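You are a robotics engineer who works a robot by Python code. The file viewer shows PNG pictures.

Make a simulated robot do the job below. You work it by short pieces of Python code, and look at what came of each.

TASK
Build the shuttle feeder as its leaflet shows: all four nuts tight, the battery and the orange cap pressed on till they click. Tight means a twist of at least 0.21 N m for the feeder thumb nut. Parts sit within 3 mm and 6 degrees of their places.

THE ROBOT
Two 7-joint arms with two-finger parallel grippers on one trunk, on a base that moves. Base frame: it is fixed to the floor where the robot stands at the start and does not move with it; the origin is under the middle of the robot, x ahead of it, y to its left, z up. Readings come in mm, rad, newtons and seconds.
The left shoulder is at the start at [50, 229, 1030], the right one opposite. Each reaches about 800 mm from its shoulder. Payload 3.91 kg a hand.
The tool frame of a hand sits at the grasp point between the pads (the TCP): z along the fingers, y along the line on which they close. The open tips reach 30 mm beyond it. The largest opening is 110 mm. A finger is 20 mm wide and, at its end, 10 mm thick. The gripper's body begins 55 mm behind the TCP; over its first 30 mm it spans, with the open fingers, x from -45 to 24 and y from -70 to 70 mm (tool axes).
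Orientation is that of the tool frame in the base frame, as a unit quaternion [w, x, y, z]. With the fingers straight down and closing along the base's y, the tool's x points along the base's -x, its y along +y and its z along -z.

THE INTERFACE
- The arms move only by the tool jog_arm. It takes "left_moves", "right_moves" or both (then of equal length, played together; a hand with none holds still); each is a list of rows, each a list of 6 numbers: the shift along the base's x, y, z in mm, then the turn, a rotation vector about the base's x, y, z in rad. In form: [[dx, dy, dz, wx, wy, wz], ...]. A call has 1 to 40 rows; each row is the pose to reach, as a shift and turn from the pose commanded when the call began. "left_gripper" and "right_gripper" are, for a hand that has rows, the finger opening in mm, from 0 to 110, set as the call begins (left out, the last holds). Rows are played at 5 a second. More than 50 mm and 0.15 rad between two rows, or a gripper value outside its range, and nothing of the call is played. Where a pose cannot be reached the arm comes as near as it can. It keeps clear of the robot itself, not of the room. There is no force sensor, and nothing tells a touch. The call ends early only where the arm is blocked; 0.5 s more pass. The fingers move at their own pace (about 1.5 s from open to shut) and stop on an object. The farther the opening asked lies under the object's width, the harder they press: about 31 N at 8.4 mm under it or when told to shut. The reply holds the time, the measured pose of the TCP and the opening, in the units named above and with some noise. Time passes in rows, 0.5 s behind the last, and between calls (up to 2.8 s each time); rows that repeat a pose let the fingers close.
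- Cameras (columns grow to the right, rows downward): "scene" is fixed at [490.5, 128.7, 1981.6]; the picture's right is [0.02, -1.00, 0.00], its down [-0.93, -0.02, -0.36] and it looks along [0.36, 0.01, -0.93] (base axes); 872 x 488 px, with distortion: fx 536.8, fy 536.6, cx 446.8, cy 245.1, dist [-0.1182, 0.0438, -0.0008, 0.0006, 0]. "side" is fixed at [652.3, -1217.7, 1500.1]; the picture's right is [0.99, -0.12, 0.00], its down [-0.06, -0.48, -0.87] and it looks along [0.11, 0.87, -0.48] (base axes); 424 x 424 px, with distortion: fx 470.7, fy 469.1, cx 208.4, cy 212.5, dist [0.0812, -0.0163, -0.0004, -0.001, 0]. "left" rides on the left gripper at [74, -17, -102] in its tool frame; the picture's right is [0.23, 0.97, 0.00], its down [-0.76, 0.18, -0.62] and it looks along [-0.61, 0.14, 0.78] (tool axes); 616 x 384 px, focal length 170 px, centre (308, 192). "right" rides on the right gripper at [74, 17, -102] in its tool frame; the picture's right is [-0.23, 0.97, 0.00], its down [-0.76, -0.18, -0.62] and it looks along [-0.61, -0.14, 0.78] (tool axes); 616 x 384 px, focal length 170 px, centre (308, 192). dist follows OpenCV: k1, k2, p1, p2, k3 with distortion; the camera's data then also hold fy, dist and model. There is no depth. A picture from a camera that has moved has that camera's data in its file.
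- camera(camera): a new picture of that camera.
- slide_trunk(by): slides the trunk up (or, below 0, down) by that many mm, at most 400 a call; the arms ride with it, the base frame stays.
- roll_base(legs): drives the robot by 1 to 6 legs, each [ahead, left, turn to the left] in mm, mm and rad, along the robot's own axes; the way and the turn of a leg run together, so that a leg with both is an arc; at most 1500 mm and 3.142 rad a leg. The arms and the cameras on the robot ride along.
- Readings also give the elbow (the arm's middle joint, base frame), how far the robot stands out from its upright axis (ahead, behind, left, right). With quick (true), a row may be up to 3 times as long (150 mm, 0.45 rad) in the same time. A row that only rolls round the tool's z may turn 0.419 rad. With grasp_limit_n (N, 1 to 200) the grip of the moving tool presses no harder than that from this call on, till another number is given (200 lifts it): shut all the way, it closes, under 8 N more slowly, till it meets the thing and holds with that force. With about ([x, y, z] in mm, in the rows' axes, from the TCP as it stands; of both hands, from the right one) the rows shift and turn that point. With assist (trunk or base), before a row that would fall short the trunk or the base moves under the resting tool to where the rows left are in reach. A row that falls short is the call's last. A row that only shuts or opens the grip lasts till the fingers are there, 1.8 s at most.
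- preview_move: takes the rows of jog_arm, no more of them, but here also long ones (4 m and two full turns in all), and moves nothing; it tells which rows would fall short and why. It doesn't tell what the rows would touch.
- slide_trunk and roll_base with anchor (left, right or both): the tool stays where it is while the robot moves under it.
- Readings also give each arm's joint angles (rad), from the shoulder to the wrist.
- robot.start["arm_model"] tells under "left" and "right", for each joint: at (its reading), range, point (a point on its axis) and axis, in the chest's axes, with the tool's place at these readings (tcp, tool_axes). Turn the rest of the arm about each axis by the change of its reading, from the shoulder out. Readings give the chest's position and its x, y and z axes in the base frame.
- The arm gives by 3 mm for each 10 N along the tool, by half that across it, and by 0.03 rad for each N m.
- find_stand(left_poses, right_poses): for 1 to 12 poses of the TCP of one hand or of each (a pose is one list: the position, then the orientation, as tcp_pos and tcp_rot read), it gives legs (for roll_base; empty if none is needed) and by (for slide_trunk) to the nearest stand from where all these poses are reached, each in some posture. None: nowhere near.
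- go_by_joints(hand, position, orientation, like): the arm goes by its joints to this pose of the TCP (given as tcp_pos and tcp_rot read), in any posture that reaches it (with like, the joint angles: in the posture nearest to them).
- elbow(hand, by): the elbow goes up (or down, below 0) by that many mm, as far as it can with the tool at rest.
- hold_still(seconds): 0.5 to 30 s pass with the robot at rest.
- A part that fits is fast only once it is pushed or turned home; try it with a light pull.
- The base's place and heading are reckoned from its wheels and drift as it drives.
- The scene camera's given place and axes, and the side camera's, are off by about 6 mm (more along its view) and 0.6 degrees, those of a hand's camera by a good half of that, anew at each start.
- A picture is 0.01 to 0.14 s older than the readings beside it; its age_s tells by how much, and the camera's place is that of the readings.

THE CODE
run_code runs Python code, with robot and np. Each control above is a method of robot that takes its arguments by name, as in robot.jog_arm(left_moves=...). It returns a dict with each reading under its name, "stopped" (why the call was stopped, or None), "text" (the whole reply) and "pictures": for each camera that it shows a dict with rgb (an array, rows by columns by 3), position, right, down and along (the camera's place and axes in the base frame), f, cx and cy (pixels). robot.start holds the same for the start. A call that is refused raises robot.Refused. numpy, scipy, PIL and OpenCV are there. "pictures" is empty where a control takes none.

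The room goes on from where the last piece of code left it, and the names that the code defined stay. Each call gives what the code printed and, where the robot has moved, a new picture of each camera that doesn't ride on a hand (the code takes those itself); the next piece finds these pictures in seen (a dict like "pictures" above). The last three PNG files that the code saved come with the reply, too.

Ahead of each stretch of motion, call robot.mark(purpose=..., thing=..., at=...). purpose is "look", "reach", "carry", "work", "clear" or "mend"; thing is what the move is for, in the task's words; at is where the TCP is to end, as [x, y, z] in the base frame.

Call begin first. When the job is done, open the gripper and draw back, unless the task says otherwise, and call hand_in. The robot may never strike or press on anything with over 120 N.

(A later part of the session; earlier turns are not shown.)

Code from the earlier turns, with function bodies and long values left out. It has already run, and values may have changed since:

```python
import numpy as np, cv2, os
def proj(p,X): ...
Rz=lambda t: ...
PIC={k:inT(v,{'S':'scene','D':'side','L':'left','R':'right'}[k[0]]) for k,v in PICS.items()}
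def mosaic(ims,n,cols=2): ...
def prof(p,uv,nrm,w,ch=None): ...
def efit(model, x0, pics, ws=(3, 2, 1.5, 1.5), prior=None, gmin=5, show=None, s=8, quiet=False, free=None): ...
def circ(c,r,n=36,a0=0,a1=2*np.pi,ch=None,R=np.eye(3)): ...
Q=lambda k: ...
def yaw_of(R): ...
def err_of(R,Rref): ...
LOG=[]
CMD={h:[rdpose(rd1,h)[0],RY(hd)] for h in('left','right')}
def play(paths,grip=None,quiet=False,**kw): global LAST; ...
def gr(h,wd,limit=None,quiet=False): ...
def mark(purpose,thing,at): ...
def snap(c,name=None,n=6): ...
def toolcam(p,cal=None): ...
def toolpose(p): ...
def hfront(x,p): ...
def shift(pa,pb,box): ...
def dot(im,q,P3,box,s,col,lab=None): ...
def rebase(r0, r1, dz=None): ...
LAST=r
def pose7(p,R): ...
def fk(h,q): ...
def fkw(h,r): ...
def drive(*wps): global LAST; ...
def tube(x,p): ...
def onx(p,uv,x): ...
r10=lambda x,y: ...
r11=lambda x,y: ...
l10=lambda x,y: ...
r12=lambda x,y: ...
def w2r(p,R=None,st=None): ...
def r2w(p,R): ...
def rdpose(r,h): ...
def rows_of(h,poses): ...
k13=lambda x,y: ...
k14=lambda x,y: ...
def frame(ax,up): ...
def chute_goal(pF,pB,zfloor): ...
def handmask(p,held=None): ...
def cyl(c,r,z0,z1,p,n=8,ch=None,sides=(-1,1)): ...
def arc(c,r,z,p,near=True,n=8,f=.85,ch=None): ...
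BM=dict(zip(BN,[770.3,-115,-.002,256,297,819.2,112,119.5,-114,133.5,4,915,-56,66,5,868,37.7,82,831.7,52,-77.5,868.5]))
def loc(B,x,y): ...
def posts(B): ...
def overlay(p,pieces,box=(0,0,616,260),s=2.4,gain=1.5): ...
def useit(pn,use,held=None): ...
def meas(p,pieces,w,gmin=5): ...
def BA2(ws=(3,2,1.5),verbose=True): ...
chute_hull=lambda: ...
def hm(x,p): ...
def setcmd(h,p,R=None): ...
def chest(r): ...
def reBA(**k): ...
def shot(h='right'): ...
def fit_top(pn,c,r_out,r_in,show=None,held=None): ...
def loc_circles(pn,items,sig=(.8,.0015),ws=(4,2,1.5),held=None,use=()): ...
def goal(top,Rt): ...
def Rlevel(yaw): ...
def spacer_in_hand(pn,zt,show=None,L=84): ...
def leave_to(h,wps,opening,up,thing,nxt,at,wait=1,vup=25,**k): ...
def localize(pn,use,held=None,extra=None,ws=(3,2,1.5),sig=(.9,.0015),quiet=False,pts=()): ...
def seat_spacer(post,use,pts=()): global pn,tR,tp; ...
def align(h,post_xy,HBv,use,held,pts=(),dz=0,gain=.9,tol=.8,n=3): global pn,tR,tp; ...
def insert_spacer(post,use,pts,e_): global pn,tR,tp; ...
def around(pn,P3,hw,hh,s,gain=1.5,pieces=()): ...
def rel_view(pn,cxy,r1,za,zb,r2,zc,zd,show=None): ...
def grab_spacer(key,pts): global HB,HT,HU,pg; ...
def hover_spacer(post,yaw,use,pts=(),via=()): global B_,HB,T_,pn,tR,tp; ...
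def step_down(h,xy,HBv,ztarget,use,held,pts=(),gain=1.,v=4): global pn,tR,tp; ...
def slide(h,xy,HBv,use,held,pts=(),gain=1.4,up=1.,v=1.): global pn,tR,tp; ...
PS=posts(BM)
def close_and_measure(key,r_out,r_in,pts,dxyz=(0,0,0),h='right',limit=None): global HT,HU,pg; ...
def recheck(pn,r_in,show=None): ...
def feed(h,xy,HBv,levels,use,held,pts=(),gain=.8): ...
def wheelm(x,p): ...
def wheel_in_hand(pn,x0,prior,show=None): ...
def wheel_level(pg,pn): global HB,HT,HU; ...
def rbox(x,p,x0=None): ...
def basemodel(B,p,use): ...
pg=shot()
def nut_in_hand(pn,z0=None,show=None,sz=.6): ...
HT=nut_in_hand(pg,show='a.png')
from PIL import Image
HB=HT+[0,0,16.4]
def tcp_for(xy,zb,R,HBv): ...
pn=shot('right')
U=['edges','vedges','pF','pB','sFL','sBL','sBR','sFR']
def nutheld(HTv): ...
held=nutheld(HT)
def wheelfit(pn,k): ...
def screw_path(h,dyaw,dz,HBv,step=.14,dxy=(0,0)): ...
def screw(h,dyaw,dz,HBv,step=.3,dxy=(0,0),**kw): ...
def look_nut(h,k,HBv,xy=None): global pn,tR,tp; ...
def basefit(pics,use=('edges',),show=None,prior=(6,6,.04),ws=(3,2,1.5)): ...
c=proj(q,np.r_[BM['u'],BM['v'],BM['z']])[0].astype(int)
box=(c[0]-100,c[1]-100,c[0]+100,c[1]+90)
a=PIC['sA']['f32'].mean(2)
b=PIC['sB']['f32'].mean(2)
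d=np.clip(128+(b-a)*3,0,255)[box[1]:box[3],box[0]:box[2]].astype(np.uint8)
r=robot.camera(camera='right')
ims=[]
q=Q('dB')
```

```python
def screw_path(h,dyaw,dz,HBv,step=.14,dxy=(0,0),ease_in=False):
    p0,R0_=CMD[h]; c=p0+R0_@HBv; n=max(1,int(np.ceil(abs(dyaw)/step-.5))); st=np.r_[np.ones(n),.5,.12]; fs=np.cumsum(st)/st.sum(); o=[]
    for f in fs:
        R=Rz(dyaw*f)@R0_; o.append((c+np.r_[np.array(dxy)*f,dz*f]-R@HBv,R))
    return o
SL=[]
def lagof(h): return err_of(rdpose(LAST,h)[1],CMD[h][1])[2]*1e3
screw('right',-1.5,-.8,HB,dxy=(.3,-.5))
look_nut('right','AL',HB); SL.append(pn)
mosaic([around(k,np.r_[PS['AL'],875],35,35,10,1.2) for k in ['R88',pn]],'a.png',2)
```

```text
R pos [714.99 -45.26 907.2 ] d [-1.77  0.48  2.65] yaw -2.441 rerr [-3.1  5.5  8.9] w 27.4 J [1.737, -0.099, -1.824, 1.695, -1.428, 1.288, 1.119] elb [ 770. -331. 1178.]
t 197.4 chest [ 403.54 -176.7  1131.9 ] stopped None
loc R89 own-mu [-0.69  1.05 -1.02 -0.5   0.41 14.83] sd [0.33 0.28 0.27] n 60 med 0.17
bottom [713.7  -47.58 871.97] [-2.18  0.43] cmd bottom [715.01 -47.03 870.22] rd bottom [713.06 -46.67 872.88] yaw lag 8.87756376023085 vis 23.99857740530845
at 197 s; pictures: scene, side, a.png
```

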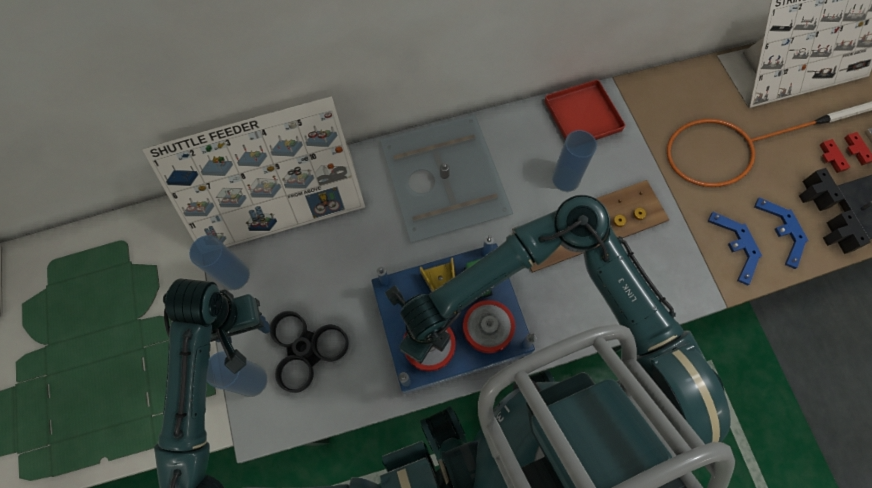

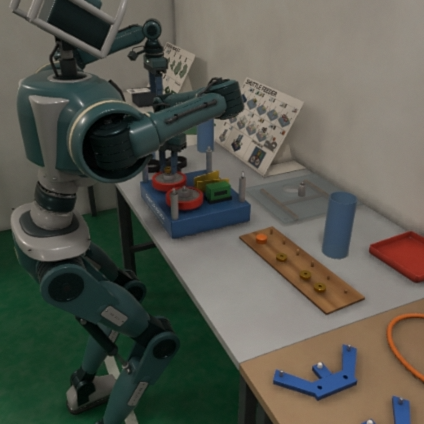

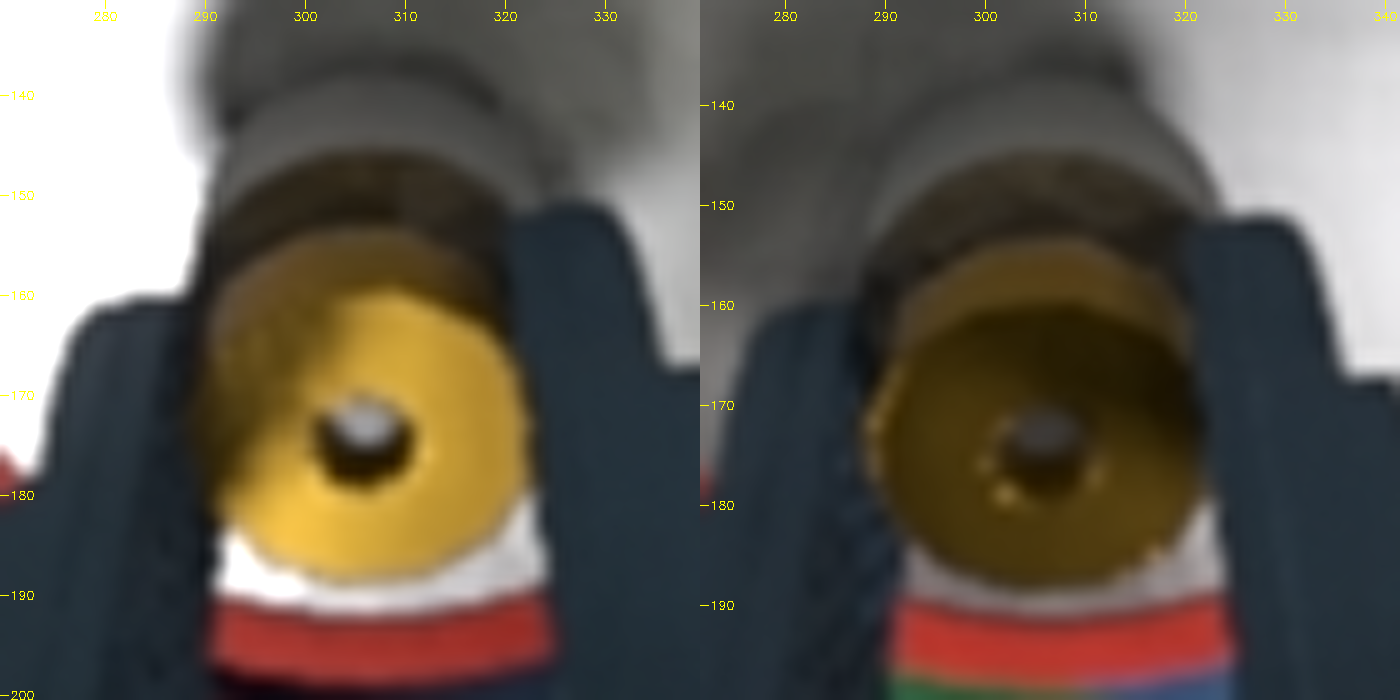

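```python
snap('scene','sB'); basefit([Q('sB')],('edges','sFL','sBL','sBR','sFR'))
wheelfit(pn,'AL')
Image.fromarray(overlay(Q(pn),basemodel(BM,Q(pn),U))).save('a.png')
for r,c in LOG[-40:]:
    print(r['time'],np.round(err_of(rdpose(r,'right')[1],c['right'][1])*1e3,1),round(yaw_of(c['right'][1]),2),r['right_joint angles'][6],r['right_width'])
```

```text
fit [770.962, -113.398, -0.003] sd [0.16 0.12 0.  ] n 121 med px 0.18
fit [714.899, -47.406, 854.996] sd [0.09 0.08 0.31] n 28 med px 0.09
109.1 [ 1.8  2.4 -0.2] -1.9 0.578 18.7
110.4 [ 1.8  2.4 -0.2] -1.9 0.585 18.7
111.2 [ 1.8  2.4 -0.2] -1.9 0.597 18.7
113.1 [-3.6 -4.8  1.2] -1.9 0.761 18.7
118.3 [-0.3 -2.8  1.1] -1.45 -1.679 40.3
119.4 [0.  0.  1.1] -1.45 -1.677 22.9
124.7 [ 1.5 -2.6  1.1] -1.45 0.115 22.9
126.1 [ 1.5 -2.6  1.1] -1.45 0.133 22.9
127.7 [ 3.1 -1.3  1.1] -1.45 0.127 22.9
129.1 [ 3.1 -1.3  1.1] -1.45 0.138 22.9
130.4 [ 7.2 -3.1 -0.6] -1.45 0.154 22.9
136.4 [-0.3 -2.8 -0.6] -1.45 -1.78 39.7
137.2 [ 1.3 -1.5 -0.6] -1.45 -1.784 21.5
142.4 [-1.  -2.9 -0.6] -1.45 0.115 21.4
144.0 [-1.  -2.9 -0.6] -1.45 0.127 21.4
145.1 [ 0.5 -1.6 -0.6] -1.45 0.136 21.4
146.7 [-1.  -2.9 -0.6] -1.45 0.15 21.4
148.0 [-1.  -2.9 -0.6] -1.45 0.176 21.4
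152.5 [-0.3 -2.8 -0.6] -1.45 -0.379 52.2
153.3 [ 1.3 -1.5 -0.6] -1.45 -0.379 35.7
157.6 [ 1.6 -1.  -3.3] -1.45 0.101 35.7
159.0 [-3.  -2.5 -2.3] -1.45 0.112 35.7
160.5 [-2.7  0.3 -2.3] -1.45 0.12 35.7
161.9 [-3.  -2.5 -2.3] -1.45 0.126 35.7
163.2 [-4.2 -1.  -3.3] -1.45 0.134 35.7
169.0 [-4.4 -1.  -3.3] -1.45 -1.449 51.3
169.7 [-0.3 -2.8 -0.6] -1.45 -1.45 35.5
174.5 [-3.8 -6.1 -3.3] -1.45 0.117 35.5
176.1 [-4.1 -8.9 -3.3] -1.45 0.136 35.5
177.4 [-3.8 -6.1 -3.3] -1.45 0.136 35.5
178.9 [-3.8 -6.1 -3.3] -1.45 0.145 35.5
180.4 [ 0.5 -5.1 -0.6] -1.45 0.155 35.5
185.6 [ 3.  -2.3 -2.2] 0.15 -2.423 45.5
186.9 [-1.  -2.  -2.7] 0.15 -2.428 27.4
190.7 [ 4.6  7.7 -3.9] 1.45 -2.759 27.4
191.9 [ 4.6  7.7 -3.9] 1.45 -2.759 27.4
193.0 [ 4.6  7.7 -3.9] 1.45 -2.756 27.4
193.7 [ 7.4  7.1 -3.9] 1.45 -2.754 27.4
195.7 [-2.4 -3.2  0.9] -0.95 -0.36 27.4
197.4 [-3.1  5.5  8.9] -2.45 1.119 27.4
at 197 s; pictures: a.png
```

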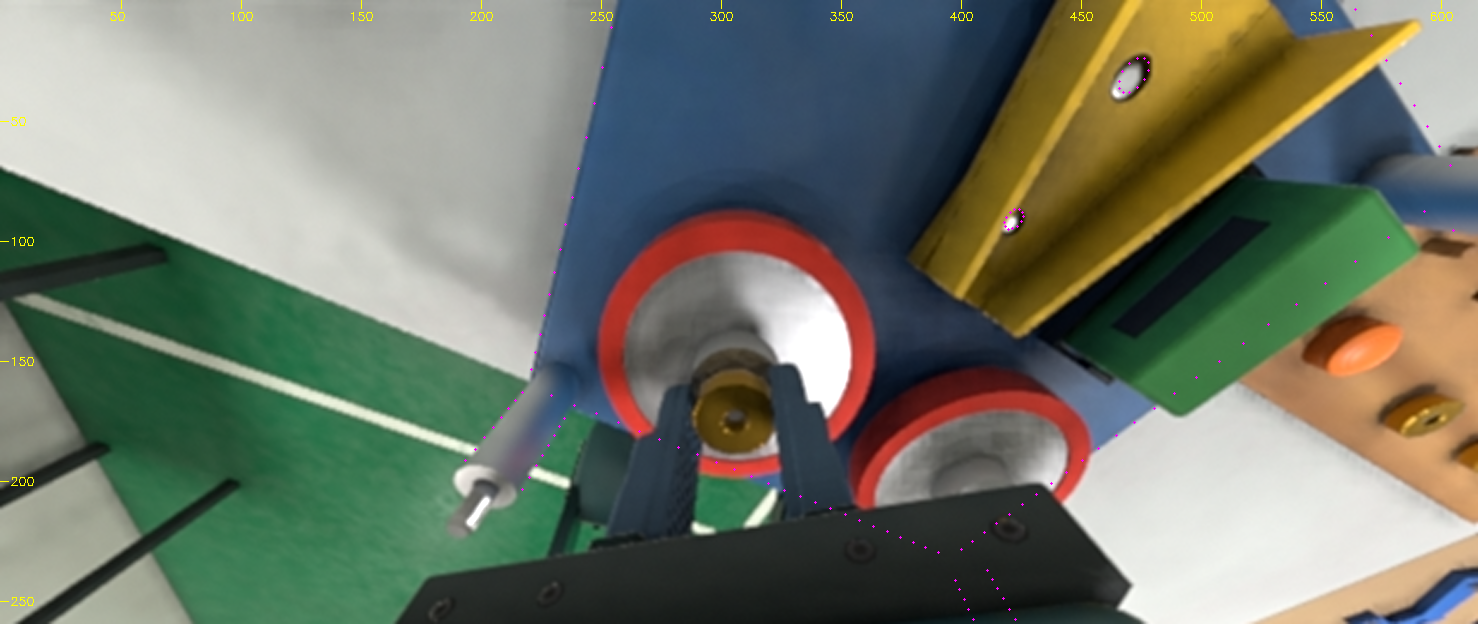

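```python
screw('right',-.785,-.3,HB,dxy=(0,0))
look_nut('right','AL',HB); SL.append(pn)
mosaic([around(k,np.r_[PS['AL'],875],35,35,10,1.2) for k in SL[-2:]],'a.png',2)
snap('scene','sB'); basefit([Q('sB')],('edges','sFL','sBL','sBR','sFR')); print(LAST['text'])
```

```text
R pos [717.27 -46.64 907.4 ] d [0.12 0.71 3.15] yaw 3.051 rerr [-2.   0.4  3.3] w 27.4 J [1.766, -0.103, -1.85, 1.7, -1.403, 1.253, 1.906] elb [ 770. -330. 1188.]
t 198.6 chest [ 403.51 -176.8  1131.9 ] stopped None
loc R90 own-mu [ -0.9    0.13  -0.02  -0.18 -13.29   0.67] sd [0.66 0.39 0.25] n 36 med 0.26
bottom [715.69 -46.99 871.74] [-0.2   1.01] cmd bottom [715.01 -47.03 869.92] rd bottom [715.11 -46.39 873.07] yaw lag 3.309212719472478 vis 4.707575180341176
fit [770.972, -113.369, -0.004] sd [0.16 0.12 0.  ] n 123 med px 0.17
time: 198.6
left_tcp_pos: [671.0, 493.5, 1070.9]
left_tcp_rot: [0.001, -0.154, 0.988, -0.001]
left_width: 59.9
left_joint angles: [1.833, 1.279, -1.482, 1.716, 1.702, -1.895, 0.389]
left_elbow: [385.4, 496.6, 1162.6]
right_tcp_pos: [695.9, 175.0, 907.4]
right_tcp_rot: [0.001, 0.994, 0.112, 0.0]
right_width: 27.4
right_joint angles: [1.766, -0.103, -1.85, 1.7, -1.403, 1.253, 1.906]
right_elbow: [833.5, -77.4, 1187.7]
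right joints allow a turn about the tool's z of: [1.047, -4.887]
trunk travel left (down, up): [-352.0, 151.0]
robot x, y, heading: [438.5, -44.8, 0.382]
stands out: [462.0, 295.0, 580.0, 295.0]
chest position: [438.3, -44.4, 1131.9]
chest axes: [[0.9281, 0.3724, 0.0008], [-0.3724, 0.9281, 0.0003], [-0.0007, -0.0005, 1.0]]
at 199 s; pictures: scene, side, a.png
```

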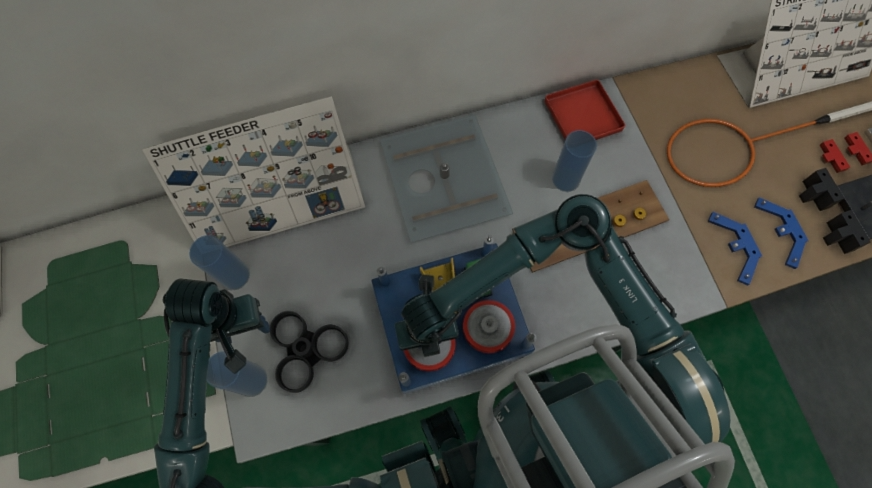

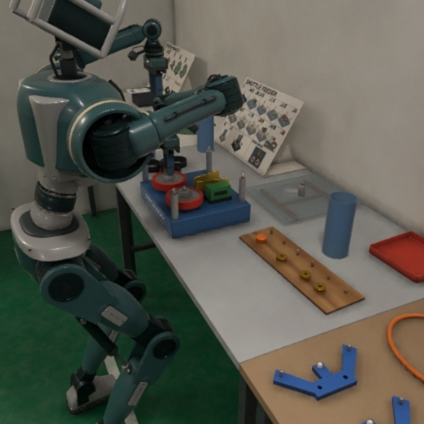

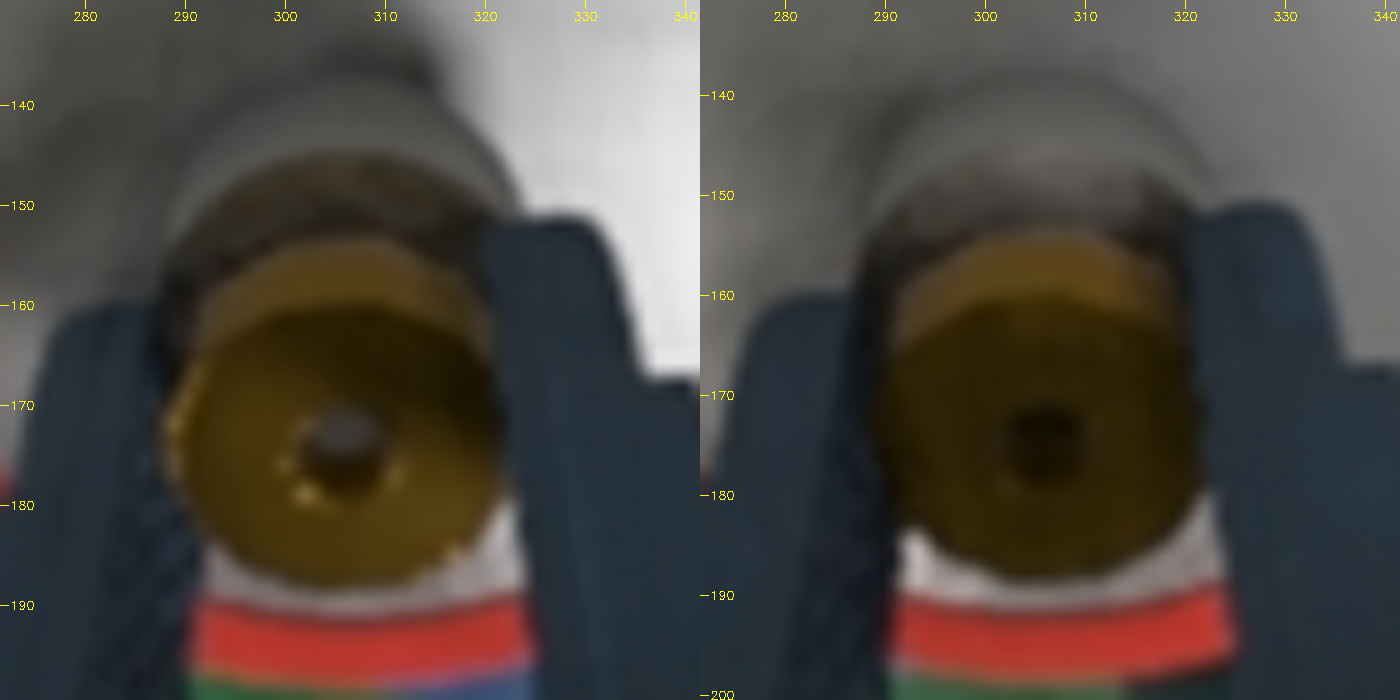

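```python
screw('right',-.97,-.1,HB,dxy=(0,0))
look_nut('right','AL',HB); SL.append(pn)
mosaic([around(k,np.r_[PS['AL'],875],35,35,10,1.2) for k in SL[-2:]],'a.png',2)
snap('scene','sB'); basefit([Q('sB')],('edges','sFL','sBL','sBR','sFR')); print(LAST['text'])
```

```text
R pos [714.79 -48.78 906.9 ] d [-1.16  0.21  2.75] yaw 2.082 rerr [3.8 4.6 3.5] w 27.2 J [1.813, -0.11, -1.888, 1.71, -1.361, 1.199, 2.869] elb [ 763. -329. 1200.]
t 199.8 chest [ 403.79 -176.57 1131.9 ] stopped None
loc R91 own-mu [ 2.24 -0.28 -1.3   1.29 -4.04  9.24] sd [0.46 0.37 0.2 ] n 70 med 0.19
bottom [715.67 -47.04 871.21] [-0.21  0.97] cmd bottom [715.01 -47.03 869.82] rd bottom [713.68 -46.69 872.58] yaw lag 3.49518387242305 vis 12.957796792540435
fit [770.941, -113.357, -0.004] sd [0.15 0.12 0.  ] n 123 med px 0.18
time: 199.8
left_tcp_pos: [670.5, 494.2, 1070.9]
left_tcp_rot: [0.0, -0.154, 0.988, -0.001]
left_width: 59.9
left_joint angles: [1.833, 1.279, -1.482, 1.716, 1.702, -1.895, 0.389]
left_elbow: [385.9, 497.0, 1161.7]
right_tcp_pos: [694.2, 172.2, 906.9]
right_tcp_rot: [0.0, 0.931, -0.364, -0.003]
right_width: 27.2
right_joint angles: [1.813, -0.11, -1.888, 1.71, -1.361, 1.199, 2.869]
right_elbow: [827.4, -79.3, 1200.1]
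right joints allow a turn about the tool's z of: [0.175, -5.76]
trunk travel left (down, up): [-352.0, 151.0]
robot x, y, heading: [438.5, -44.7, 0.382]
stands out: [462.0, 295.0, 580.0, 295.0]
chest position: [438.5, -44.1, 1131.9]
chest axes: [[0.928, 0.3725, 0.0006], [-0.3725, 0.928, 0.0], [-0.0005, -0.0002, 1.0]]
at 200 s; pictures: scene, side, a.png
```

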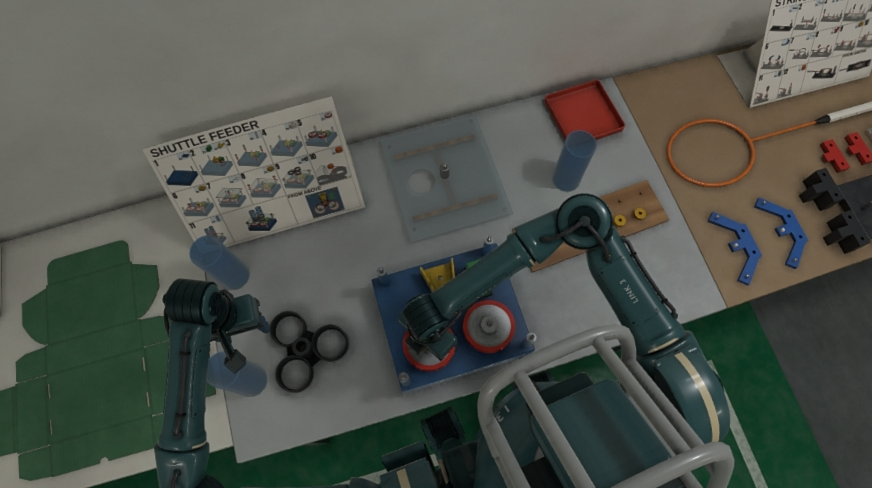

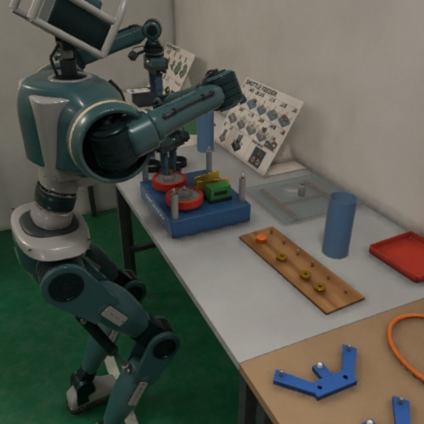

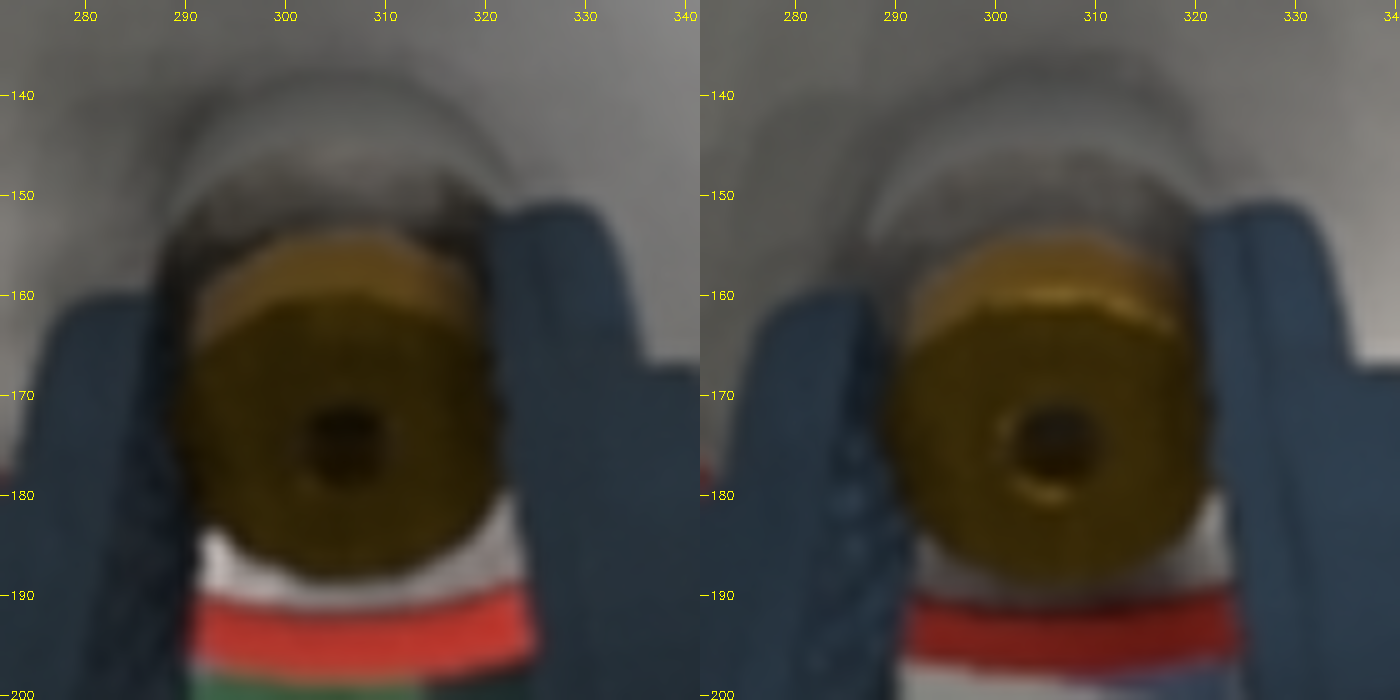

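```python
def unwarp(pn,HTv,z=0,r=20,s=16):
    tq=toolcam(PIC[pn]); o=np.arange(-r*s,r*s)/s; Y,X=np.meshgrid(o,-o)
    P=np.c_[X.ravel()+HTv[0],Y.ravel()+HTv[1],np.full(X.size,HTv[2]+z)]; uv=proj(tq,P).reshape(*X.shape,2).astype(np.float32)
    a=cv2.remap(PIC[pn]['f32'].astype(np.float32),uv[...,0],uv[...,1],cv2.INTER_LANCZOS4)
    m=np.median(a[r*s-8*s:r*s+8*s,r*s-8*s:r*s+8*s,0]); return np.clip(a*130/m,0,255).astype(np.uint8)
mosaic([unwarp(k,HT,s=11) for k in [pg,'R83','R84','R86','R88','R89','R90','R91']],'a.png',4)
def polyfit(pn,HTv,N=12,show=None):
    tq=toolcam(PIC[pn]); tq.pop('mask',None); out=[]
    for a0,a1,z in [(np.pi-.85,np.pi+.85,0),(-.9,.9,0),(-.8,.8,10.5)]:
        P3,T3,_=circ(HTv+[0,0,z],14.6,60,a0,a1); t=a0+(a1-a0)*(np.arange(60)+.5)/60
        uv=proj(tq,P3); nr=proj(tq,P3+np.c_[np.cos(t),np.sin(t),0*t])-uv; sc=np.linalg.norm(nr,axis=1); nr/=sc[:,None]
        off,gm=prof(tq,uv,nr,2,None); d=off/sc
        A=np.c_[np.ones(60),np.cos(t),np.sin(t),np.cos(N*t),np.sin(N*t)]; x=np.linalg.lstsq(A,d,rcond=None)[0]
        out.append((round(float(np.hypot(x[3],x[4])),2),round(float(np.degrees(np.arctan2(x[4],x[3])/N)),1),round(float(np.std(d-A@x)),2)))
    return out
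for k in [pg,'R83','R84','R85','R86','R88','R89','R90','R91']: print(k,polyfit(k,HT))
```

```text
R81 [(0.13, -8.6, 0.14), (0.16, -5.5, 0.06), (0.3, -0.6, 0.47)]
R83 [(0.33, -10.1, 0.54), (0.37, -8.6, 0.6), (0.26, -9.4, 0.07)]
R84 [(0.17, -6.6, 0.04), (0.18, -9.6, 0.34), (0.09, -10.8, 0.17)]
R85 [(0.38, -1.6, 0.74), (0.13, -11.7, 0.41), (0.26, -7.7, 0.25)]
R86 [(0.37, -4.9, 0.51), (0.1, 14.3, 0.38), (0.05, -4.6, 0.27)]
R88 [(0.17, -8.5, 0.06), (0.29, -7.7, 0.46), (0.11, -6.9, 0.06)]
R89 [(0.14, -7.7, 0.18), (0.15, -9.3, 0.18), (0.15, -6.6, 0.12)]
R90 [(0.14, -7.4, 0.05), (0.21, -10.8, 0.26), (0.06, -4.2, 0.11)]
R91 [(0.37, 6.8, 0.8), (0.14, -8.6, 0.24), (0.09, -4.8, 0.21)]
at 200 s; pictures: a.png
```

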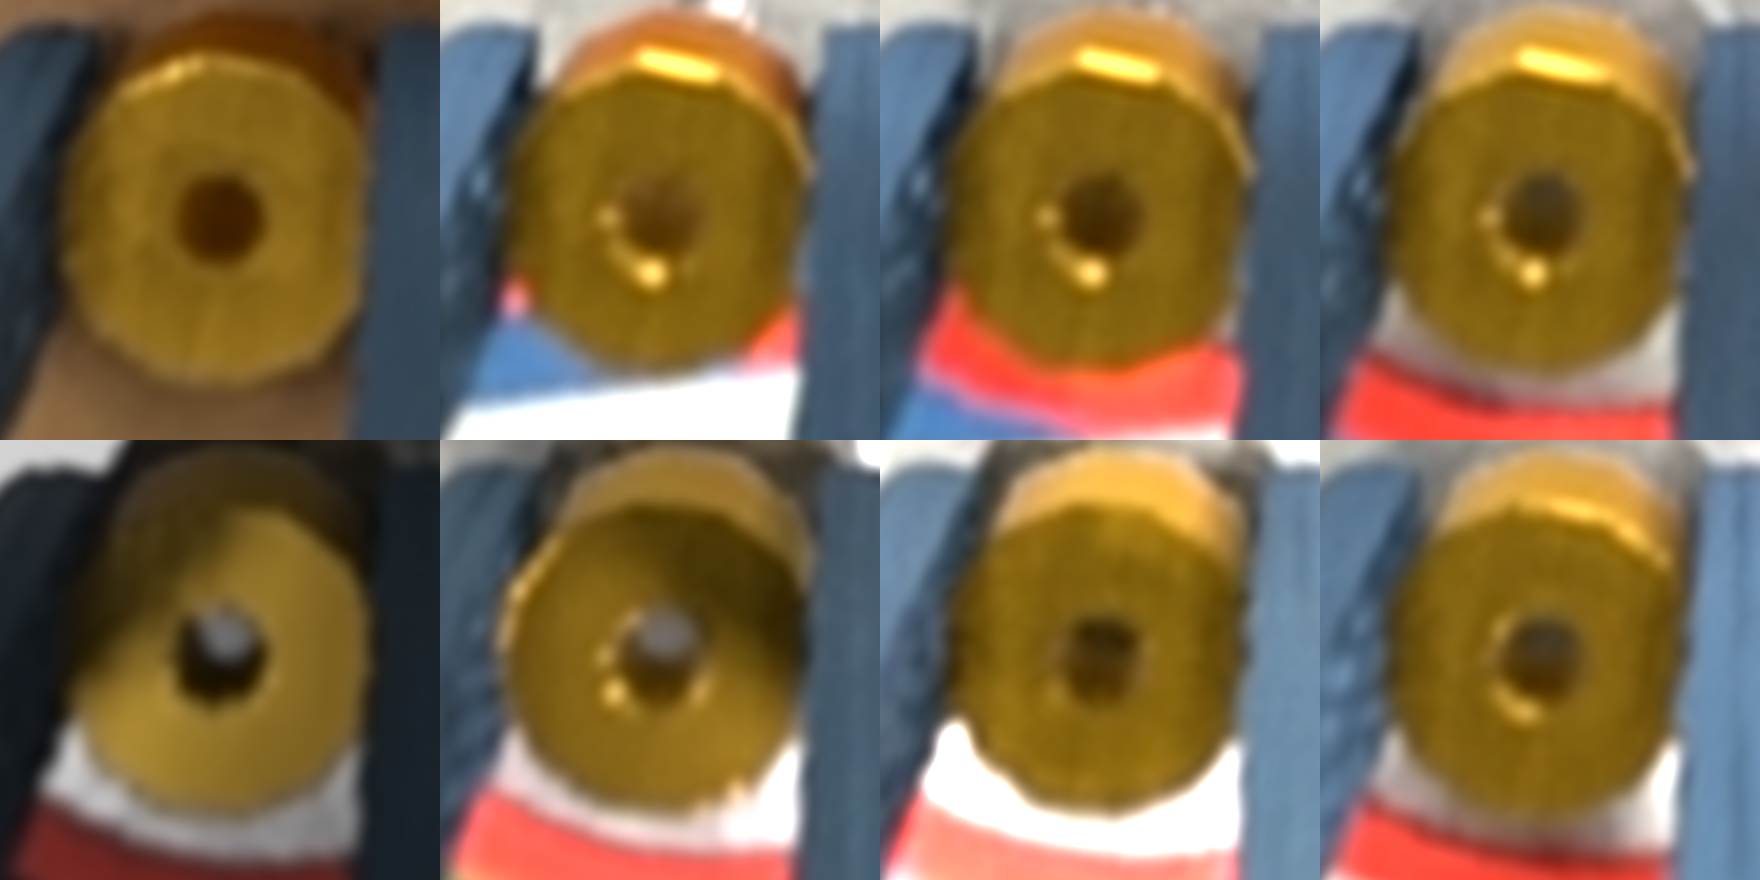

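```python
def rewind(h,dyaw,pnew,opening=42,step=.4,limit=18):
    p0,R0_=CMD[h]; n=int(np.ceil(abs(dyaw)/step-.5)); st=np.r_[np.ones(n),.5,.12]; fs=np.cumsum(st)/st.sum()
    ps=[(p0,R0_)]+[(p0+(np.array(pnew)-p0)*min(1,f*1.5),Rz(dyaw*f)@R0_) for f in fs]
    play({h:ps},{h:opening})
mark('work','thumb nut',[714.4,-46.5,906])
try: rewind('right',5.67,[714.4,-46.5,906])
except robot.Refused as e: print(e); rewind('right',5.67,[714.4,-46.5,906],step=.3)
pn=shot('right'); tp,tR=localize(pn,U,held,ws=(3,2,1.2)); print(tp,tR.T@(np.r_[PS['AL'],887.6]-tp))
Image.fromarray(around(pn,np.r_[PS['AL'],875],45,40,10,1.5,[circ(np.r_[PS['AL'],887.6],14.8,24),circ(np.r_[PS['AL'],887.6],4,12)])).save('a.png')
```

```text
R pos [716.27 -47.15 903.7 ] d [ 1.87 -0.65 -2.3 ] yaw 1.469 rerr [-0.5  4.4  3.9] w 42.1 J [1.632, -0.073, -1.744, 1.702, -1.527, 1.384, -2.777] elb [ 774. -337. 1147.]
t 203.8 chest [ 404.3  -176.63 1132.5 ] stopped None
loc R92 own-mu [-0.7  -1.38 -0.9   1.01 -1.17 -5.9 ] sd [0.4  0.42 0.26] n 69 med 0.25
[716.39 -48.71 903.55] [-0.61  0.52 15.96]
at 204 s; pictures: scene, side, a.png
```

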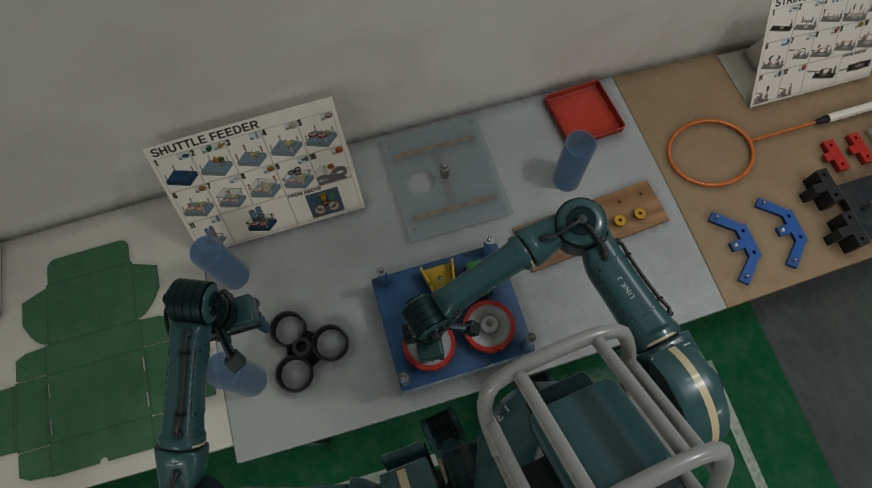

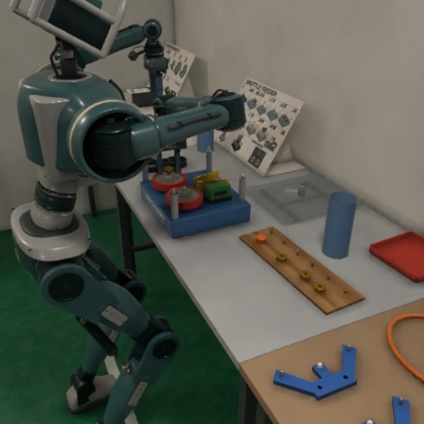

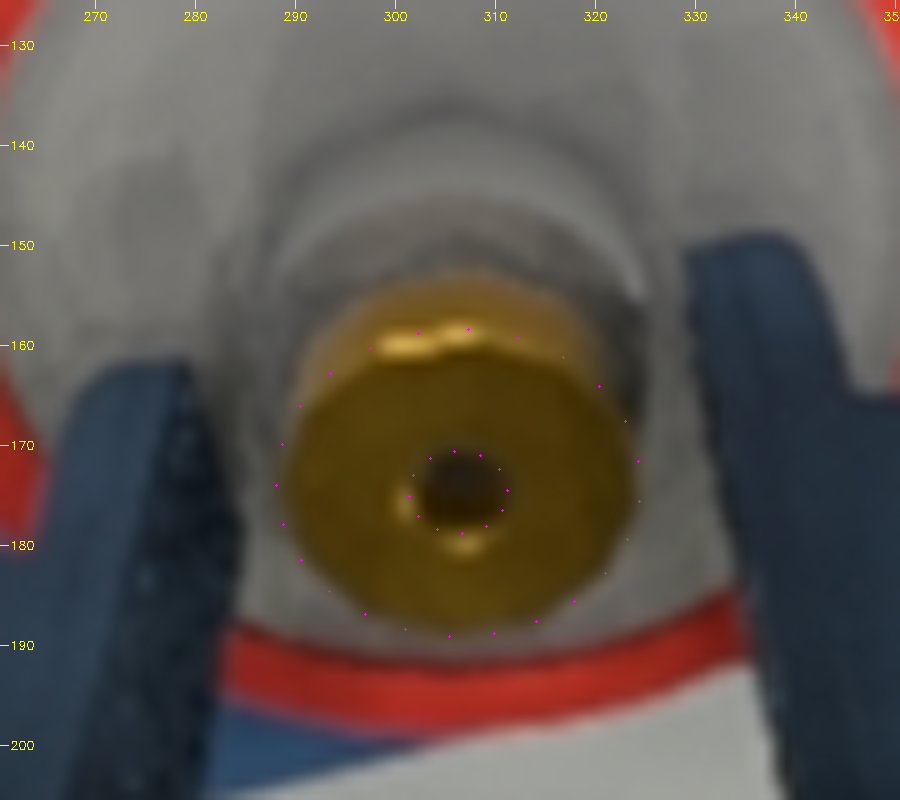

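```python
gr('right',0,18)
pn=shot('right'); SL=[pn]; HT=np.array([-.6,0,16.]); HB=HT+[0,0,16.4]; held=nutheld(HT); print(polyfit(pn,HT))
screw('right',-1.83,-1.2,np.array([0,0,32.4]),step=.36)
look_nut('right','AL',HB); SL.append(pn); print(polyfit(pn,HT))
mosaic([unwarp(k,HT,s=14) for k in ['R92']+SL],'a.png',3)
```

```text
R pos [714.3  -46.09 904.1 ] d [-0.1   0.41 -1.9 ] yaw 1.467 rerr [0.  0.  2.3] w 28.7 J [1.634, -0.075, -1.745, 1.703, -1.529, 1.386, -2.773] elb [ 776. -335. 1150.]
t 204.9 chest [ 404.17 -176.7  1132.5 ] stopped None
[(0.17, -12.9, 0.04), (0.15, 12.1, 0.33), (0.13, -10.6, 0.14)]
R pos [714.59 -46.5  903.7 ] d [ 0.19 -0.   -1.1 ] yaw -0.366 rerr [ 3.8 -1.3 -1.5] w 28.7 J [1.67, -0.079, -1.775, 1.709, -1.501, 1.346, -0.941] elb [ 772. -338. 1156.]
t 206.5 chest [ 403.91 -175.88 1132.4 ] stopped None
loc R94 own-mu [-1.86 -1.55 -0.46 -0.18 -8.53 21.56] sd [0.3  0.36 0.52] n 73 med 0.16
bottom [715.84 -47.48 872.15] [-0.04  0.52] cmd bottom [714.96 -46.71 872.4 ] rd bottom [715.19 -46.59 871.3 ] yaw lag -1.4920480116825572 vis 21.14843169451105
[(0.18, -12.7, 0.08), (0.2, -14.3, 0.35), (0.17, -13.1, 0.1)]
at 206 s; pictures: scene, side, a.png
```

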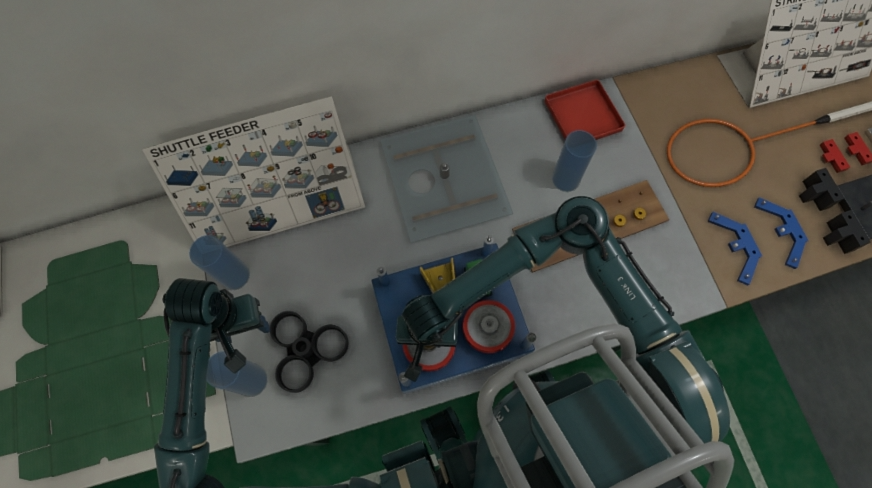

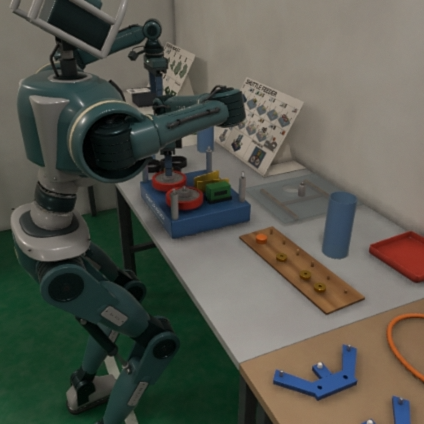

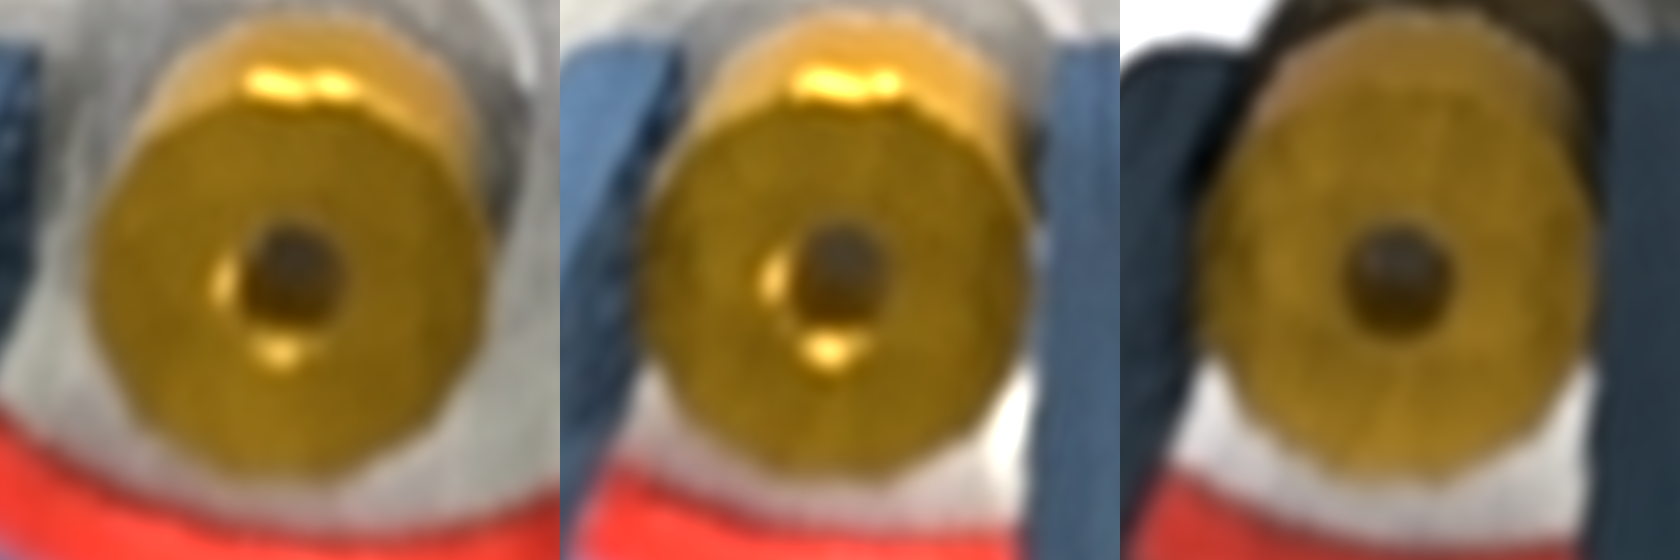

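```python
def nutz(pn,k='AL',HTv=None):
    q=Q(pn); t_,R_=toolpose(PIC[pn]); q['mask']=handmask(PIC[pn],nutheld(HTv))
    w=efit(lambda x,p:[circ(x[:3],45.6,60)],[*PS[k],855],[q],ws=(3,2,1.5),prior=[3,3,2],quiet=True)
    q.pop('mask'); top=t_+R_@HTv; d=q['position'][:2]-top[:2]; a0=np.arctan2(d[1],d[0])
    x=efit(lambda x,p:[circ([x[0],x[1],top[2]],x[2],24,a0+np.pi-.8,a0+np.pi+.8),circ([x[0],x[1],top[2]],x[3],24)],[top[0],top[1],14.7,3.8],[q],ws=(2.5,1.5,1.2),prior=[2,2,.02,.2],quiet=True)
    c=np.r_[x[:2],top[2]]; v=c-q['position']; s=((w[:2]-q['position'][:2])@v[:2])/(v[:2]@v[:2]); P=q['position']+s*v
    print(pn,'yaw %.2f'%yaw_of(R_),'wheel',w,'nut above rim %.2f'%(P[2]-w[2]),'lat',P[:2]-w[:2])
H1=np.array([-2.17,-.13,17.93])
localize('R93',U,held,ws=(3,2,1.2),quiet=True)
for k in ['R84','R85','R86','R88','R89','R90','R91']: nutz(k,'AL',H1)
for k in ['R92','R93','R94']: nutz(k,'AL',HT)
```

```text
R84 yaw 1.45 wheel [716.39 -48.12 854.39] nut above rim 44.29 lat [ 0.6  -0.22]
R85 yaw 1.45 wheel [716.49 -48.02 854.08] nut above rim 35.86 lat [-0.28  0.11]
R86 yaw 1.45 wheel [716.45 -48.12 854.14] nut above rim 34.01 lat [-0.7   0.26]
R88 yaw -0.93 wheel [716.4  -47.49 855.85] nut above rim 34.07 lat [-0.66 -0.28]
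R89 yaw -2.43 wheel [714.91 -47.38 855.  ] nut above rim 34.35 lat [-0.29  0.57]
R90 yaw 3.05 wheel [716.94 -47.06 854.58] nut above rim 35.24 lat [-0.1  -0.28]
R91 yaw 2.09 wheel [716.53 -47.43 854.5 ] nut above rim 33.63 lat [-0.82 -0.23]
R92 yaw 1.46 wheel [716.39 -48.1  853.68] nut above rim 33.54 lat [-0.68  0.24]
R93 yaw 1.47 wheel [716.02 -48.01 853.81] nut above rim 32.99 lat [-0.79  0.29]
R94 yaw -0.34 wheel [716.09 -47.37 855.8 ] nut above rim 32.44 lat [-0.29 -0.44]
at 206 s; pictures: none, as the robot has not moved
```

```python
def screw_path(h,dyaw,dz,HBv,step=.14,dxy=(0,0)):
    p0,R0_=CMD[h]; c=p0+R0_@HBv; n=max(1,int(np.ceil(abs(dyaw)/step-.6))); st=np.r_[np.ones(n),.55,.12,.01]; fs=np.cumsum(st)/st.sum(); o=[]
    for f in fs:
        R=Rz(dyaw*f)@R0_; o.append((c+np.r_[np.array(dxy)*f,dz*f]-R@HBv,R))
    return o
Z0=np.array([0,0,32.4])
screw('right',-1.83,-.8,Z0,step=.36)
look_nut('right','AL',HB); SL.append(pn); print(polyfit(pn,HT)); nutz(pn,'AL',HT)
mosaic([unwarp(k,HT,s=14) for k in SL[-3:]],'a.png',3)
```

```text
R pos [714.4  -46.75 903.4 ] d [-0.   -0.25 -0.6 ] yaw -2.196 rerr [ 0.   0.  -1.3] w 27.7 J [1.723, -0.094, -1.819, 1.705, -1.45, 1.295, 0.887] elb [ 772. -328. 1171.]
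t 208.2 chest [ 403.54 -176.39 1131.2 ] stopped None
loc R95 own-mu [ -1.25  -0.24  -0.95   3.01 -12.19   4.37] sd [0.44 0.31 0.26] n 82 med 0.2
bottom [715.11 -47.68 869.66] [-0.78  0.32] cmd bottom [714.05 -46.99 871.6 ] rd bottom [714.05 -47.24 871.  ] yaw lag -1.2979618832659823 vis 4.1262977876049245
[(0.15, 13.5, 0.06), (0.1, 13.3, 0.36), (0.17, 10.3, 0.08)]
R95 yaw -2.19 wheel [716.01 -47.74 853.68] nut above rim 34.13 lat [-0.49  0.57]
at 208 s; pictures: scene, side, a.png
```

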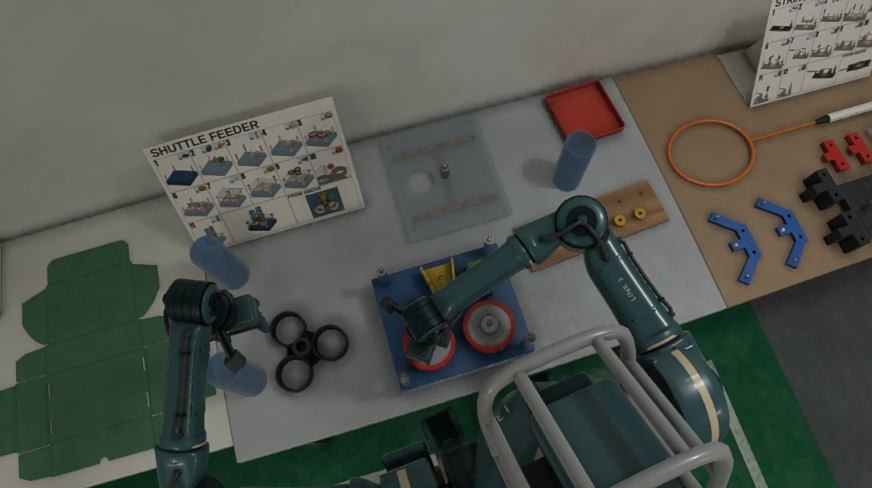

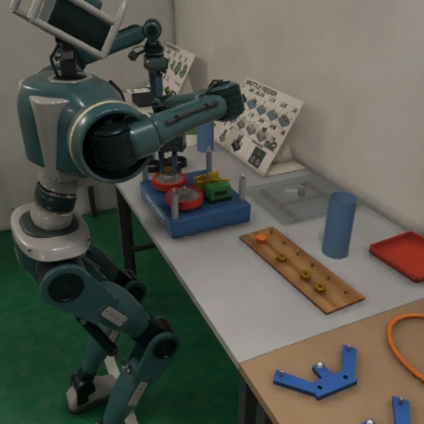

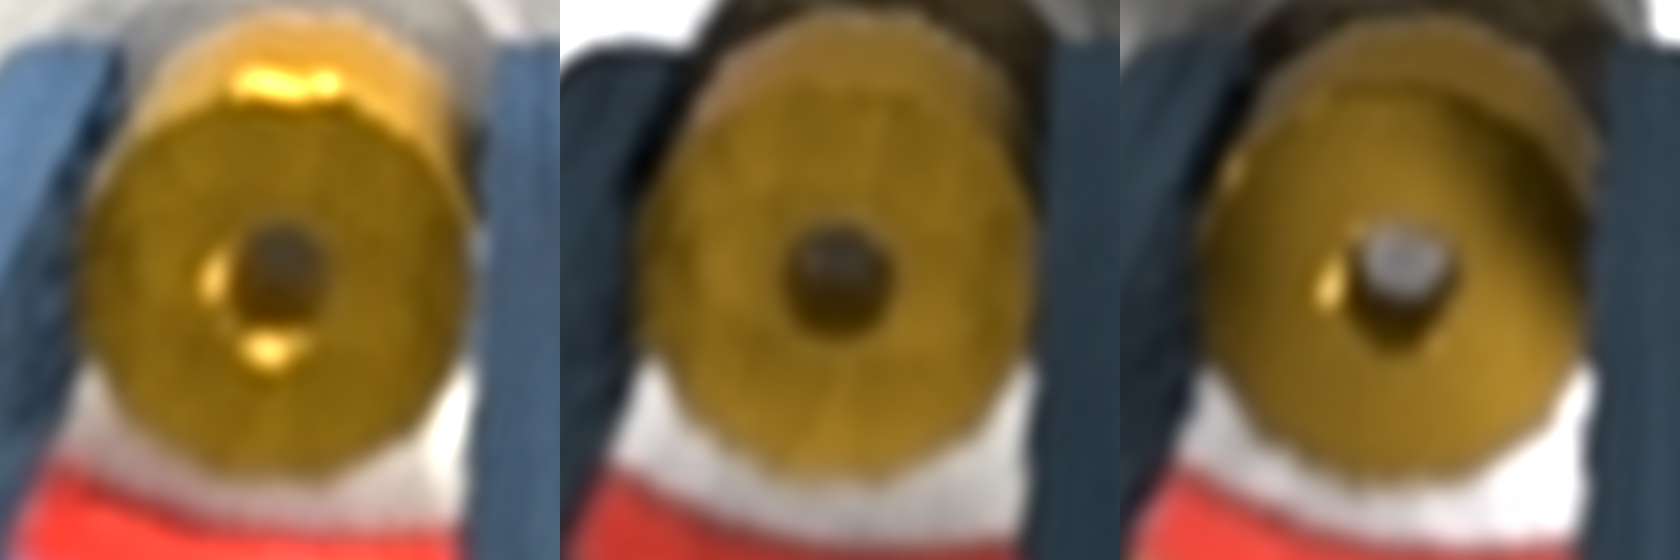

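```python
screw('right',-1.96,-.6,Z0,step=.3)
look_nut('right','AL',HB); SL.append(pn); print(polyfit(pn,HT)); nutz(pn,'AL',HT)
snap('scene','sB'); basefit([Q('sB')],('edges','sFL','sBL','sBR','sFR'))
mosaic([unwarp(k,HT,s=14) for k in SL[-3:]],'a.png',3)
```

```text
R pos [714.33 -46.63 902.9 ] d [-0.07 -0.13 -0.5 ] yaw 2.120 rerr [-2.8 -0.3 -7.9] w 27.5 J [1.798, -0.115, -1.881, 1.705, -1.379, 1.213, 2.838] elb [ 765. -325. 1193.]
t 210.2 chest [ 403.57 -176.61 1131.2 ] stopped None
loc R96 own-mu [ 2.19 -1.56 -0.91  4.3  -1.18  9.44] sd [0.38 0.5  0.22] n 65 med 0.17
bottom [715.87 -47.81 870.14] [-0.02  0.19] cmd bottom [714.08 -45.99 871.  ] rd bottom [714.03 -46.21 870.5 ] yaw lag -7.867544174766561 vis 2.8572085291720284
[(0.04, -0.6, 0.27), (0.09, 10.9, 0.31), (0.03, 6.6, 0.19)]
R96 yaw 2.13 wheel [716.64 -47.84 854.46] nut above rim 32.86 lat [-0.72 -0.23]
fit [770.922, -113.379, -0.003] sd [0.15 0.12 0.  ] n 121 med px 0.17
at 210 s; pictures: scene, side, a.png
```

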